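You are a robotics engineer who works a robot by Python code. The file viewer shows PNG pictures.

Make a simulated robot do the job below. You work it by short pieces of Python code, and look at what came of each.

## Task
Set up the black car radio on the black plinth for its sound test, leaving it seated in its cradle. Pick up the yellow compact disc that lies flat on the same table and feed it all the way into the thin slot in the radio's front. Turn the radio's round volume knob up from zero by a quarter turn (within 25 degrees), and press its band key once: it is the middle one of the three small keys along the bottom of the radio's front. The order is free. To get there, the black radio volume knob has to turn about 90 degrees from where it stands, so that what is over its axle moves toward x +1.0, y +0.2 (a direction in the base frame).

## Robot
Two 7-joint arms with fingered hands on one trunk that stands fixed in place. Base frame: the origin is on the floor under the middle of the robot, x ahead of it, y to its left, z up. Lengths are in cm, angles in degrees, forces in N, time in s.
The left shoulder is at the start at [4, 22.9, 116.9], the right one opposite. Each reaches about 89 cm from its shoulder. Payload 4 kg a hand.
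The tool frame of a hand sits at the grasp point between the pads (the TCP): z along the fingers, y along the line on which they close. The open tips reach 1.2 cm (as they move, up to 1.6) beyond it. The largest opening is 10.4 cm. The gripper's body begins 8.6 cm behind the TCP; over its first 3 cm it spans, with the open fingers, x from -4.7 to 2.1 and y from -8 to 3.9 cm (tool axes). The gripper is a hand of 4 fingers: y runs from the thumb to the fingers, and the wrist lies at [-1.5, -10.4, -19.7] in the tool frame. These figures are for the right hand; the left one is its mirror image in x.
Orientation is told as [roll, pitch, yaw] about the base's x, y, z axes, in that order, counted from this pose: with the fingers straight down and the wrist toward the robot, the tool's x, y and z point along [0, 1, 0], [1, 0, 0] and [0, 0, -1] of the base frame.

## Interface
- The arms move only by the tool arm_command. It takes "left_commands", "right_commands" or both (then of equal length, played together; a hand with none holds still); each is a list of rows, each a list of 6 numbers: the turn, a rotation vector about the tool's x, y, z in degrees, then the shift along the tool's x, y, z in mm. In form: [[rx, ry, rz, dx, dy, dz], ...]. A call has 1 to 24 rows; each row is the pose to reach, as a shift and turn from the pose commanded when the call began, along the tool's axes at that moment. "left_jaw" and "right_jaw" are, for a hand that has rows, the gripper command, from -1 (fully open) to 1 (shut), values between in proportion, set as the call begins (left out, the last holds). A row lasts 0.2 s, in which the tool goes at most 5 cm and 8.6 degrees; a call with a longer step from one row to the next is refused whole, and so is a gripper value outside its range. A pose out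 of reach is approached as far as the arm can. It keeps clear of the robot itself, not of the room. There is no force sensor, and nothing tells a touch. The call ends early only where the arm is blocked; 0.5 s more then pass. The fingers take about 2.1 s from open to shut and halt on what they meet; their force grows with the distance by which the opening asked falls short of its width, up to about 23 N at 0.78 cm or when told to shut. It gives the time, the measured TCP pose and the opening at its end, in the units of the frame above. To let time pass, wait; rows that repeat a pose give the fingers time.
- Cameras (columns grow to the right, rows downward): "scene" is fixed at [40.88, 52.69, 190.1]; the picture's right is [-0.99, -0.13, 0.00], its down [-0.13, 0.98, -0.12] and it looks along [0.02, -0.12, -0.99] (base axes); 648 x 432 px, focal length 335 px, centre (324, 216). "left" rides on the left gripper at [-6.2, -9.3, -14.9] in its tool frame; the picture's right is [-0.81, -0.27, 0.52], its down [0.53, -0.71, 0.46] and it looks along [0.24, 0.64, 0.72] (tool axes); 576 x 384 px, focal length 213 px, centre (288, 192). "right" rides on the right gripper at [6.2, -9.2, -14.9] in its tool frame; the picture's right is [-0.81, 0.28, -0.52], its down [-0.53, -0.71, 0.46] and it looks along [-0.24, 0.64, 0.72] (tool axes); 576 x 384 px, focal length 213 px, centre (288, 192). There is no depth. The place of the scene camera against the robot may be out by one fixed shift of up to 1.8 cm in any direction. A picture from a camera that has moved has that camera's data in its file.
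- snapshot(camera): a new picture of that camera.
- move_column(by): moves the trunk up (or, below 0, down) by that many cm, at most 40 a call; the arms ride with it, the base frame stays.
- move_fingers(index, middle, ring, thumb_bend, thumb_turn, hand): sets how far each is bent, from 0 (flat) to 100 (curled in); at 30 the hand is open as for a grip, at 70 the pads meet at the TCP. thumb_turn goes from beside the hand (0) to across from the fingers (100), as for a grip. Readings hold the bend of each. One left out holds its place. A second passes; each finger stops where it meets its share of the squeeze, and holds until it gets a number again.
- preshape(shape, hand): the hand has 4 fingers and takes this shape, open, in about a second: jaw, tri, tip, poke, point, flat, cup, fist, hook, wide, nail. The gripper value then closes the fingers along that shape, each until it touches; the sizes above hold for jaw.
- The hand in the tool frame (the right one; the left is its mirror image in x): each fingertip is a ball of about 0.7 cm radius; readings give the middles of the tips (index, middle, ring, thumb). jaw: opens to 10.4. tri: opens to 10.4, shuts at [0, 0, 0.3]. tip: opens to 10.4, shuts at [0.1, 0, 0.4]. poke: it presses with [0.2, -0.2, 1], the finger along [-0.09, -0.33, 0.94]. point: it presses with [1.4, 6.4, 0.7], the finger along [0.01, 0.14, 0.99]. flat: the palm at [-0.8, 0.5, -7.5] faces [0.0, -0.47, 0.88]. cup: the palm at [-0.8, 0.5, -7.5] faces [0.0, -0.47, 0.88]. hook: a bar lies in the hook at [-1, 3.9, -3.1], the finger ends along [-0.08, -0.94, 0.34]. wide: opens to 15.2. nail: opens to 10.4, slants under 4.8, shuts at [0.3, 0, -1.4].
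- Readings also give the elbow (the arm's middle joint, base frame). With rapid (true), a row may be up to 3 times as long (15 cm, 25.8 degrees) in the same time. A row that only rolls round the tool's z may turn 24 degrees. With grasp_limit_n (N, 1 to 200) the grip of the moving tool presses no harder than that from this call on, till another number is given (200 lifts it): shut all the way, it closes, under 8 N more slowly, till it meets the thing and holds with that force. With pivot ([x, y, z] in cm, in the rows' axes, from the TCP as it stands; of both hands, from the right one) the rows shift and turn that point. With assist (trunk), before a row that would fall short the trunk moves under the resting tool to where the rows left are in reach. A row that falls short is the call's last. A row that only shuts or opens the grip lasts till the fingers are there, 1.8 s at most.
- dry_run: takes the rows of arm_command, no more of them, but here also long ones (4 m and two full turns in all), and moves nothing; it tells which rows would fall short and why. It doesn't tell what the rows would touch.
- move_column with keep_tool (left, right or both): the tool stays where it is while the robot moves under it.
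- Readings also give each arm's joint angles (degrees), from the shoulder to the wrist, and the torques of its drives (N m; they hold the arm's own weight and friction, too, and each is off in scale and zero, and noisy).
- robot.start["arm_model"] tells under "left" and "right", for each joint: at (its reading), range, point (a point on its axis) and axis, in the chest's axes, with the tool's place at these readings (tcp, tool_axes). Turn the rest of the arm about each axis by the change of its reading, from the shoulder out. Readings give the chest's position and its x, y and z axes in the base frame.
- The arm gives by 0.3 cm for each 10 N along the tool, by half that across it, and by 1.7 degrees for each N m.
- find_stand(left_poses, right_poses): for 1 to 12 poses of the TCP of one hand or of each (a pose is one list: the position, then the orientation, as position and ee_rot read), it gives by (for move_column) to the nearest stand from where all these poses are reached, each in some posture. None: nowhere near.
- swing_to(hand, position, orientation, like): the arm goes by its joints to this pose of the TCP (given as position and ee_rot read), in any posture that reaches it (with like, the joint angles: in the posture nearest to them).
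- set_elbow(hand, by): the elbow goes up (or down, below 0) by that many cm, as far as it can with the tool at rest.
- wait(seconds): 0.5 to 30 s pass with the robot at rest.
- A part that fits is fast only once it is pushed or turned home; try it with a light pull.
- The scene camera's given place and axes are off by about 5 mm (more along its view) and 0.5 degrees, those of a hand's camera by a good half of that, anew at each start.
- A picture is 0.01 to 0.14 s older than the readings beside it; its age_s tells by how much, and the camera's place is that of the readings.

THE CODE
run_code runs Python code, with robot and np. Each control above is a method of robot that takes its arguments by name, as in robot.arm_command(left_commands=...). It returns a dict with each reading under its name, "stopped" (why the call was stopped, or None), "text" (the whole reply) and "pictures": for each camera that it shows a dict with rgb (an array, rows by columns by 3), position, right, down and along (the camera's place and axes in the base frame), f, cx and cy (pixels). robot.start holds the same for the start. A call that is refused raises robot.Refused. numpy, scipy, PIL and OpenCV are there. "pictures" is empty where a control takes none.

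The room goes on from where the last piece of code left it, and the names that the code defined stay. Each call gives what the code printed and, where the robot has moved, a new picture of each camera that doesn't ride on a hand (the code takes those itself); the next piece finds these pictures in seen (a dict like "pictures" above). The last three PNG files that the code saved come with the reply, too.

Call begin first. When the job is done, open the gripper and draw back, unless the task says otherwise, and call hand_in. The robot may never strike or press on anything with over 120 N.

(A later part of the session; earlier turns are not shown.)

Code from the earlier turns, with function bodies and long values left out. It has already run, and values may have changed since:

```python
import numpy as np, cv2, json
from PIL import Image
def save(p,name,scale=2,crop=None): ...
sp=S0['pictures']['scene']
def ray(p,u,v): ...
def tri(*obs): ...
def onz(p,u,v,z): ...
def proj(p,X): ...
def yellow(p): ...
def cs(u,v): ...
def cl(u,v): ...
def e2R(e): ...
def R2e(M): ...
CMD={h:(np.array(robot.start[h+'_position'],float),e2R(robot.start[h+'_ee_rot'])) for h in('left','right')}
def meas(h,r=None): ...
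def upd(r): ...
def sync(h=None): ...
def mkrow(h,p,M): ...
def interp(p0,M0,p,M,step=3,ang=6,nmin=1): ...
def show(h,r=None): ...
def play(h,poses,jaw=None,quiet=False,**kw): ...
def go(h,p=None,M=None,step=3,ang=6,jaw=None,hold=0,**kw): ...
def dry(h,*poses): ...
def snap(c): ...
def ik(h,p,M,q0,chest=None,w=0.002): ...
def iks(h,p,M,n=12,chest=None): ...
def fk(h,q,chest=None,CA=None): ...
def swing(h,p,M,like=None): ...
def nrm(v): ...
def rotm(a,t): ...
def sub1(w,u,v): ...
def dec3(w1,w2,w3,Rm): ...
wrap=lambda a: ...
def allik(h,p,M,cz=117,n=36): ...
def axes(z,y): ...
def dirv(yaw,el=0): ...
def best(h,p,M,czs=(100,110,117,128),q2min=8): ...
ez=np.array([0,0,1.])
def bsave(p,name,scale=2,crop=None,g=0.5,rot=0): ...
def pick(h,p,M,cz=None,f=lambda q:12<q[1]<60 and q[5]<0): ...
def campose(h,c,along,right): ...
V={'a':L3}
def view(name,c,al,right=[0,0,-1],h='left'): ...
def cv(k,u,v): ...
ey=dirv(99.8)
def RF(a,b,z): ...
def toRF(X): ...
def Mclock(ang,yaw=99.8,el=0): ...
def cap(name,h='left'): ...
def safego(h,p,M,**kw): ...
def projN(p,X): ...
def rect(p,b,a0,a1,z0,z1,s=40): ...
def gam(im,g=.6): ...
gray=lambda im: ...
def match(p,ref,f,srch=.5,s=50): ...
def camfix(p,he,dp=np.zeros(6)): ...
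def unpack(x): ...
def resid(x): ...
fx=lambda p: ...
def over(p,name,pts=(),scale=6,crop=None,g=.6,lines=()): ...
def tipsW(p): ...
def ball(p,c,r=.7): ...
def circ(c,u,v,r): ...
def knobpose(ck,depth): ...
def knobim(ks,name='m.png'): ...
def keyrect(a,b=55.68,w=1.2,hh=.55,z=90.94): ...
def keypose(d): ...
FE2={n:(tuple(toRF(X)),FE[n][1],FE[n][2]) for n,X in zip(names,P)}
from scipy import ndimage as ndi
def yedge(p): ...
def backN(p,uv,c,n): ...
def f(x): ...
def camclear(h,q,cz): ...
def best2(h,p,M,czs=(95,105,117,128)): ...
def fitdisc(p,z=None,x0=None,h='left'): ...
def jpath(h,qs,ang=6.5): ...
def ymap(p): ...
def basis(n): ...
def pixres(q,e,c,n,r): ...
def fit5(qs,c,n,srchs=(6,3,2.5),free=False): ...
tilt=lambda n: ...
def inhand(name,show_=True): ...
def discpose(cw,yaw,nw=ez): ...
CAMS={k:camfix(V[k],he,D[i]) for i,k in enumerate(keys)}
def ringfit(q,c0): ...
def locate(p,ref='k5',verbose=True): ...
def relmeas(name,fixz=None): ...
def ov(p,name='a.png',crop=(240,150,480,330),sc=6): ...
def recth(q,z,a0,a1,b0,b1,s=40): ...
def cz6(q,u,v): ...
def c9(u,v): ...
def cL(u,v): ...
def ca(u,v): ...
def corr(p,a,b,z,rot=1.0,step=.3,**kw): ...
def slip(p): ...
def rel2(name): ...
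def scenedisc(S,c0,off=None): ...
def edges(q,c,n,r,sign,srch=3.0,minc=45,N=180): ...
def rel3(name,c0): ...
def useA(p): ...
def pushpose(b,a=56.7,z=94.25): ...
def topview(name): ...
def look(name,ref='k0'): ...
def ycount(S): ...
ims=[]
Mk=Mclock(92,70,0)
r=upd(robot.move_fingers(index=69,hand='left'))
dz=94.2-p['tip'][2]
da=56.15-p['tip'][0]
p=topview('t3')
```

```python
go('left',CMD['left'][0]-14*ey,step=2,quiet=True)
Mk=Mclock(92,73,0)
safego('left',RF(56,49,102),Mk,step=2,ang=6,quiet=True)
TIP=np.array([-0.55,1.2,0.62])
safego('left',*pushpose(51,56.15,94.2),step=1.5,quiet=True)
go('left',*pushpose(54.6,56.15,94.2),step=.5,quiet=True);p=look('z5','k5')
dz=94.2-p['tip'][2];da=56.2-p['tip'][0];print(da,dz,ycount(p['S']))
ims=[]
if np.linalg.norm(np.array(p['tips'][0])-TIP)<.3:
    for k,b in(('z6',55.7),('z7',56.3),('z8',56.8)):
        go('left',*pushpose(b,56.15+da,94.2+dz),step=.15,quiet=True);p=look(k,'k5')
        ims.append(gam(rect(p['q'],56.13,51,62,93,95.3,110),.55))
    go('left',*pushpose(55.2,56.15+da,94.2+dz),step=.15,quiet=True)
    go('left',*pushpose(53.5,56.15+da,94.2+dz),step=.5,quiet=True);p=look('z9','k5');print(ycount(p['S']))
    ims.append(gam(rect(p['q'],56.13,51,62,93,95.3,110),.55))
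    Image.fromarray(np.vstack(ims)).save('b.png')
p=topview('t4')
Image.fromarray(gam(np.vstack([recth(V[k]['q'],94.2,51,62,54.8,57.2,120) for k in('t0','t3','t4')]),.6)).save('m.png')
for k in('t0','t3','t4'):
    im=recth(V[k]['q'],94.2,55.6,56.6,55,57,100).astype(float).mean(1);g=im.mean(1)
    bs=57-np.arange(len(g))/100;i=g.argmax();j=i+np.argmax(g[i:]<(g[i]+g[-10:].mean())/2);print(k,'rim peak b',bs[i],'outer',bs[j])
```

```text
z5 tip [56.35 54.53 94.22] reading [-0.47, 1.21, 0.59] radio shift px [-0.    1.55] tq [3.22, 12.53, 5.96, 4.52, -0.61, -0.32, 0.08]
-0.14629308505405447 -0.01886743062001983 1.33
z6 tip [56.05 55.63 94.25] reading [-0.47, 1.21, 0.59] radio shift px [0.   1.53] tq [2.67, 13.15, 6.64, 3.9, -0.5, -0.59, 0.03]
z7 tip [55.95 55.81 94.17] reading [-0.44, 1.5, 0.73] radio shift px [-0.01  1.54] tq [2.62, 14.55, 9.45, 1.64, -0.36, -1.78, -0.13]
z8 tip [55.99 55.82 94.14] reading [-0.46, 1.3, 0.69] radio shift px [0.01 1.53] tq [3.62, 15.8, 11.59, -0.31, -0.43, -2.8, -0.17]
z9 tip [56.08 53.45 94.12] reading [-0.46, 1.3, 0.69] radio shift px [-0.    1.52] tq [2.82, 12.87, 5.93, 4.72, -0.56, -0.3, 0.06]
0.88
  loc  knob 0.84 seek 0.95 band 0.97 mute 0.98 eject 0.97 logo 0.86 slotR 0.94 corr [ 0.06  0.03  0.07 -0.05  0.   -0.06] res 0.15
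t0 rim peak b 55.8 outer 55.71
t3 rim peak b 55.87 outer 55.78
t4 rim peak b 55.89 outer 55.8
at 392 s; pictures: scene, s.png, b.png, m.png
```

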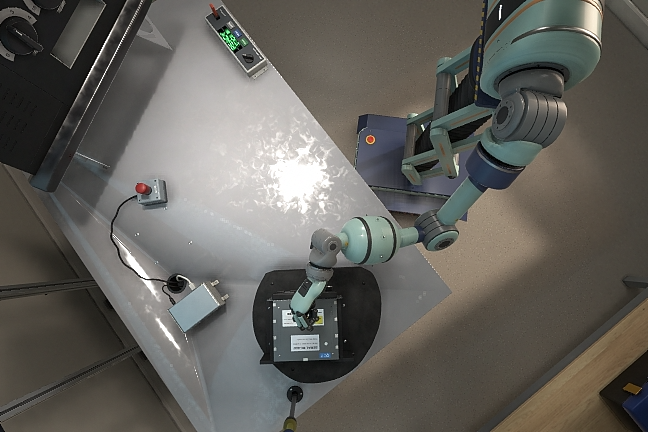

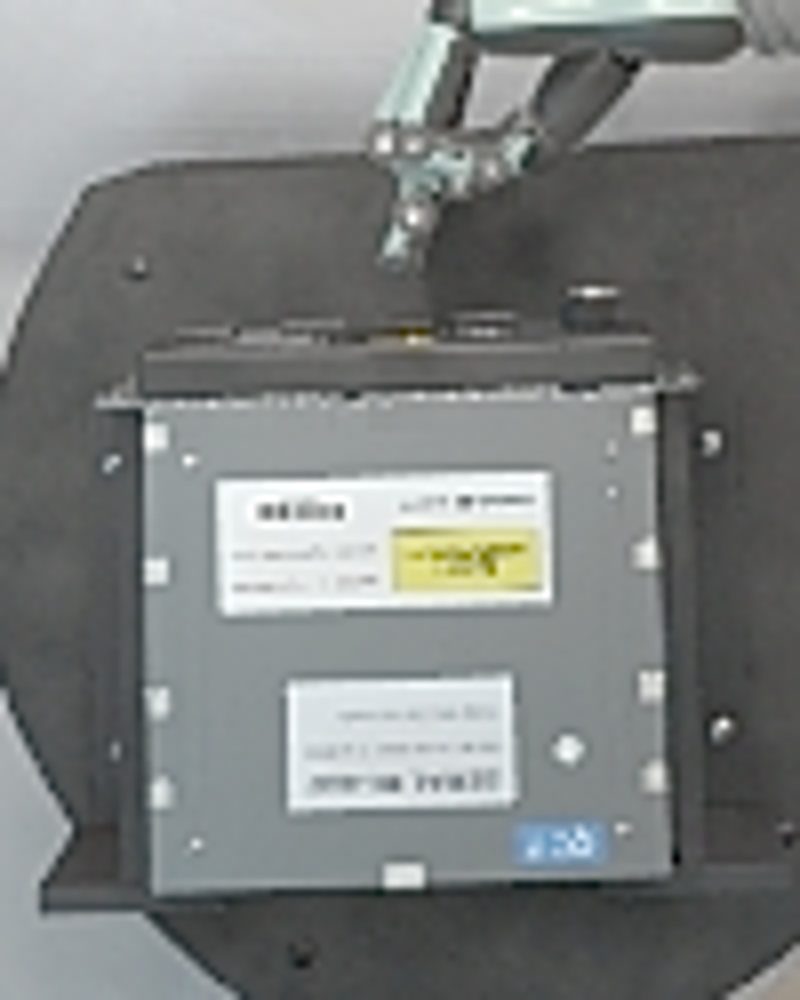

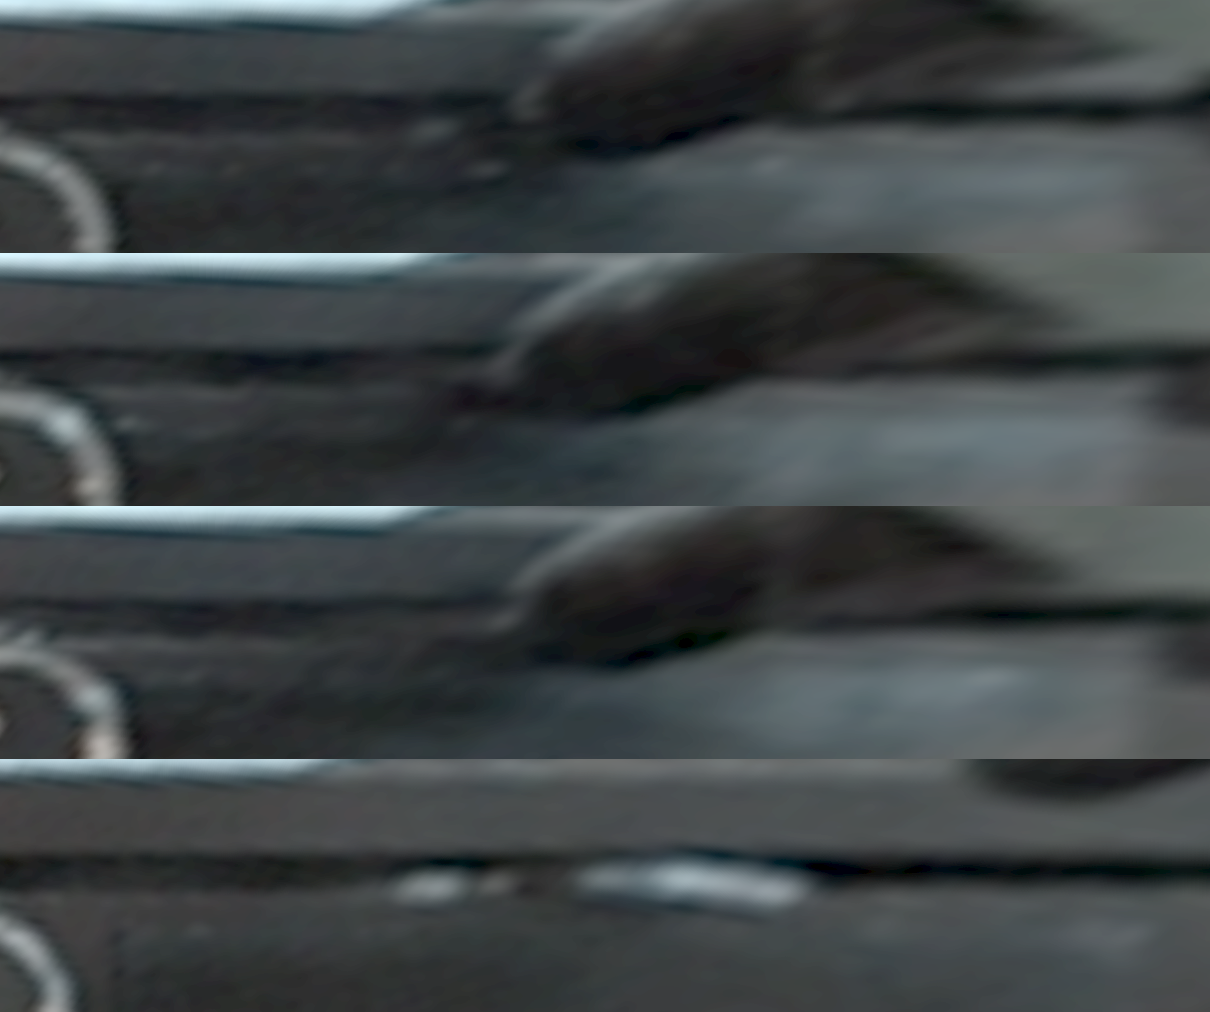

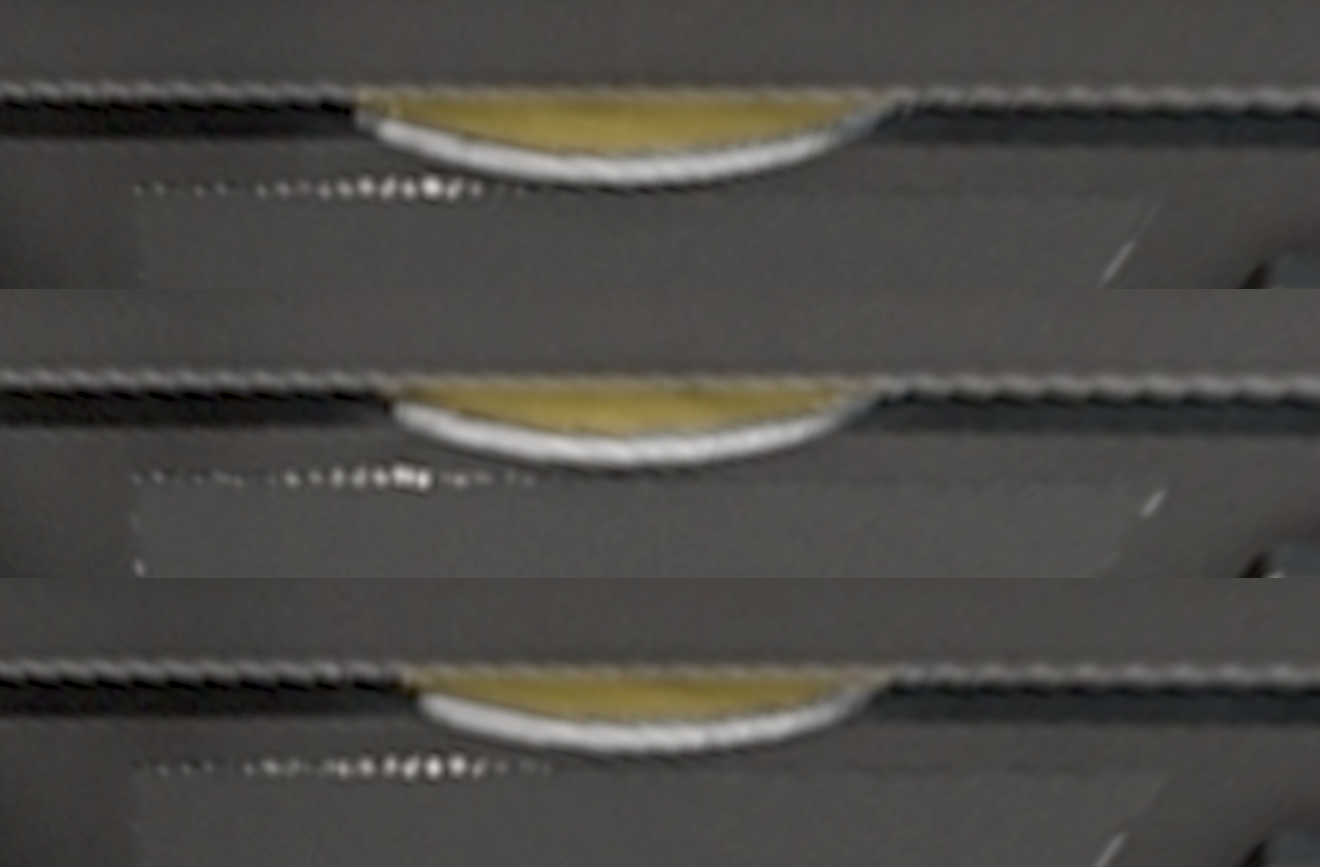

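```python
go('left',CMD['left'][0]-8*ey+2*ez,step=2,quiet=True)
safego('left',RF(52,50,103),Mclock(55,98,-12),step=2,ang=6,quiet=True)
r=upd(robot.preshape(shape='jaw',hand='left'))
p=cap('f0');q=locate(p,'k1')
Image.fromarray(gam(rect(q,55.9,45,68,86,97,50))).save('a.png')
def markang(q):
    im=gray(rect(q,54.94,48.01,51.01,91.03,94.03,100));uv,_=ringfit(q,FE2['knob'][0]);o,d=ray(q,*uv);c=toRF(o+d*((54.94-o@ey)/(d@ey)))
    cx,cy=(c[0]-48.01)*100,(94.03-c[2])*100;th=np.arange(-180,180,1.);rs=np.arange(25,58)
    v=[ndi.map_coordinates(im,[cy-rs*np.cos(np.radians(t)),cx+rs*np.sin(np.radians(t))],order=1).mean() for t in th]
    return th[np.argmax(ndi.gaussian_filter1d(v,4,mode='wrap'))]
print('mark before',[markang(CAMS[k]) for k in('b','c','k0','k1')],'after',markang(q),markang(V['y1c']['q']))
safego('left',[46,40,112],Mclock(50,80,-10),step=2.5,ang=6,jaw=-1)
r=upd(robot.wait(seconds=2));show('left');show('right')
SF=snap('scene');save(SF,'s.png',2.2)
d=np.abs(SF['rgb'].astype(int)-sp['rgb'].astype(int)).max(2);Image.fromarray(np.clip(d*3,0,255).astype(np.uint8)).resize((1296,864)).save('m.png')
```

```text
loc  knob 0.89 seek 0.98 band 0.97 mute 0.96 eject 0.95 logo 0.84 vol 0.97 slotR 0.98 corr [ 0.14  0.09  0.09  0.    0.07 -0.  ] res 0.13
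mark before [np.float64(-132.0), np.float64(-130.0), np.float64(-133.0), np.float64(-130.0)] after -42.0 -45.0
left t 398.8 pos [45.99, 39.99, 111.89] rot [76.4, -42.5, -0.6] w 10.42 q [1.8, 23.8, -18.1, 129.4, -75.2, -79.1, 13.9] elbow [7.64, 35.87, 96.02] chest [1.58, 0.01, 127.93] stopped None
  err [-0.01 -0.01 -0.11] 0.14
left t 400.8 pos [45.99, 40.01, 111.87] rot [76.4, -42.5, -0.6] w 10.42 q [1.8, 23.8, -18.1, 129.4, -75.1, -79.1, 13.9] elbow [7.64, 35.87, 96.02] chest [1.58, 0.0, 127.93] stopped None
right t 400.8 pos [35.91, -13.97, 133.2] rot [-0.1, -0.1, -0.1] w 10.36 q [144.8, 48.1, -92.7, 131.7, -74.8, 90.1, -96.8] elbow [18.63, -46.25, 148.79] chest [1.58, 0.0, 127.93] stopped None
at 401 s; pictures: scene, a.png, s.png, m.png
```

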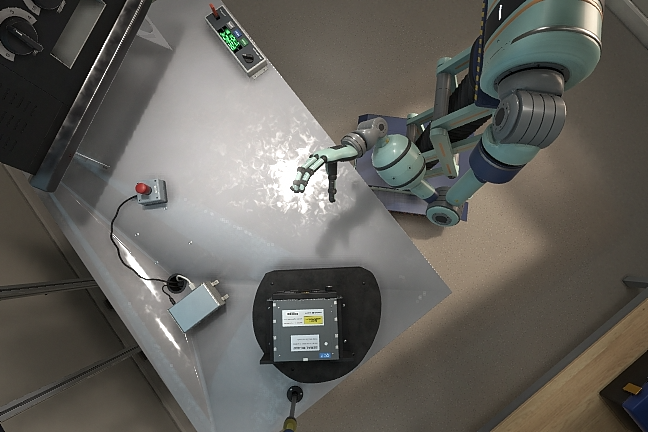

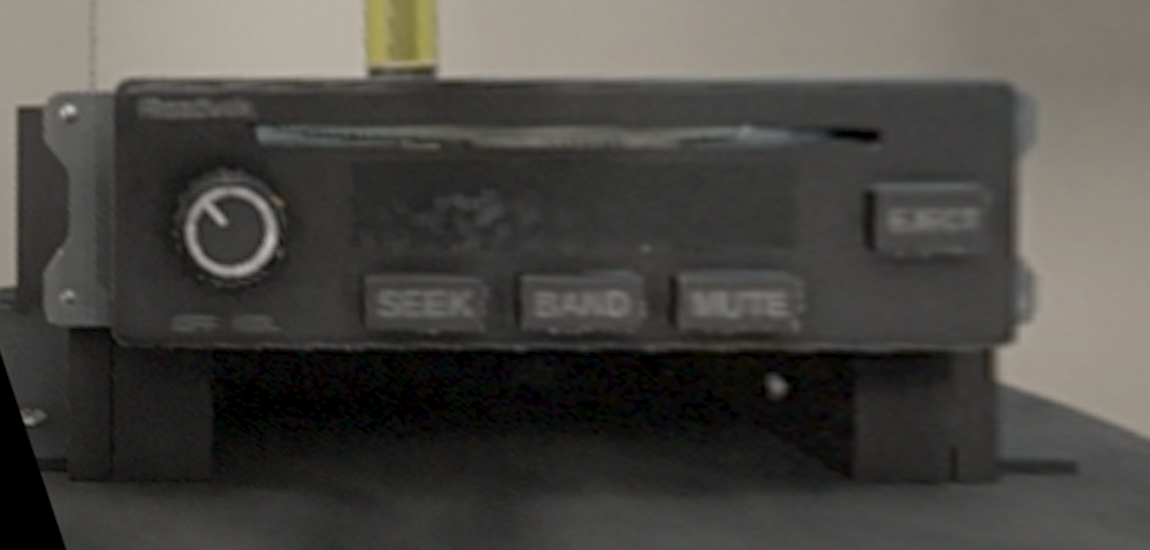

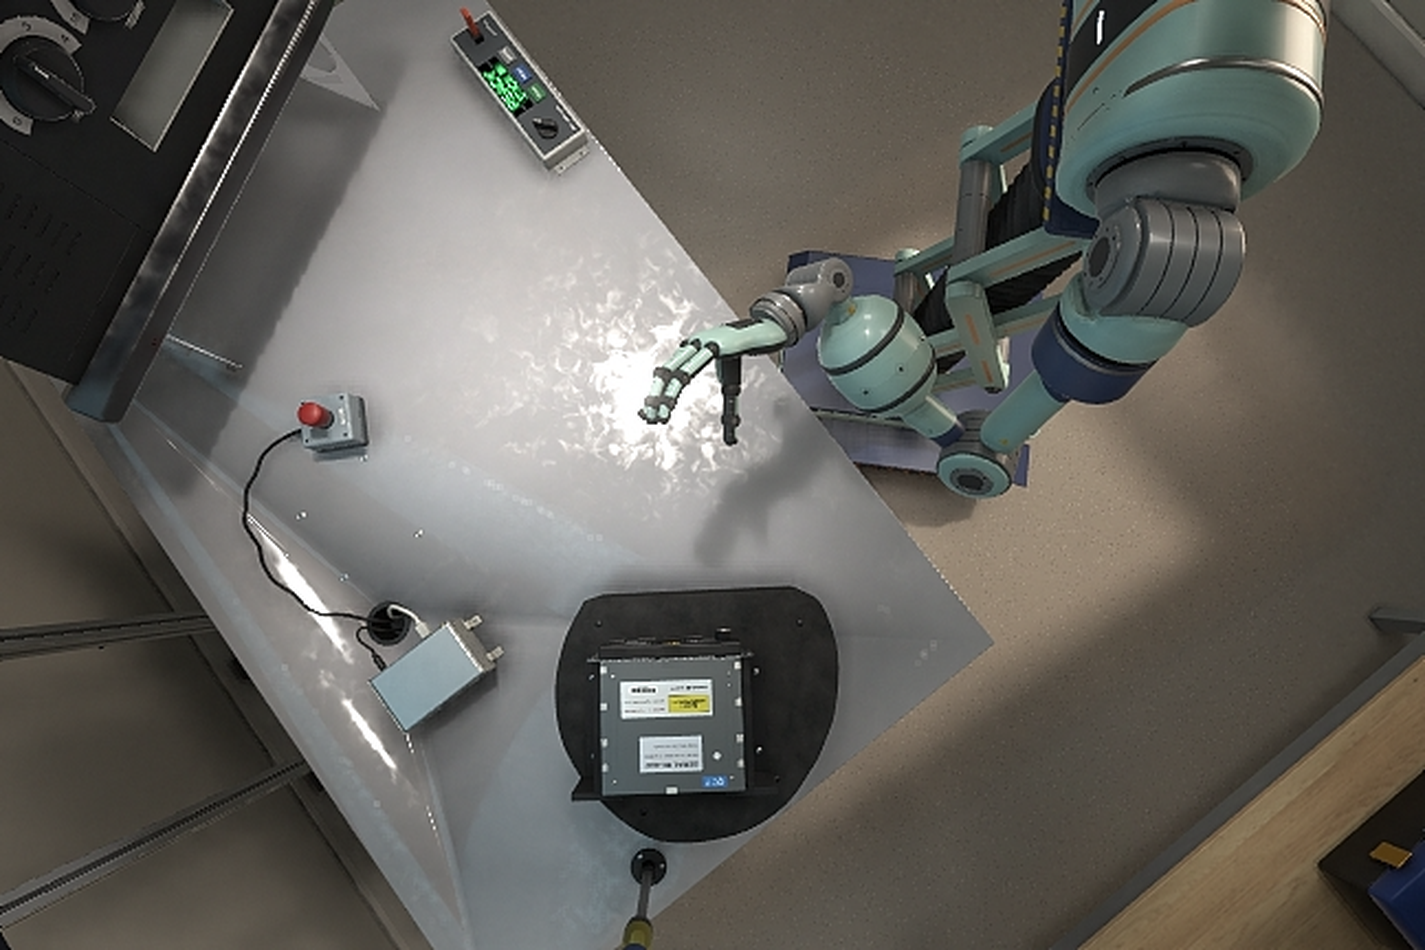

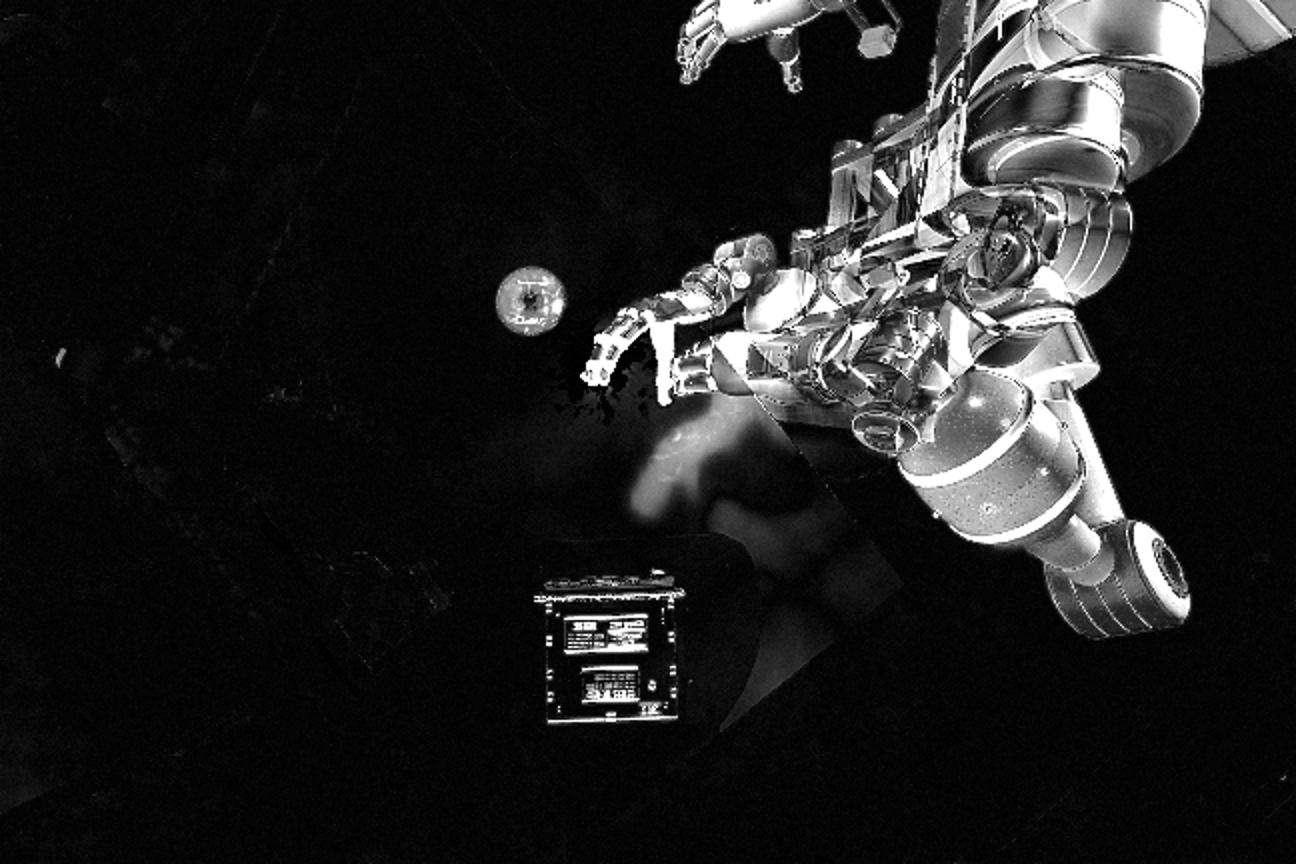

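Request:
hand_in()

```text
Handed in.
```

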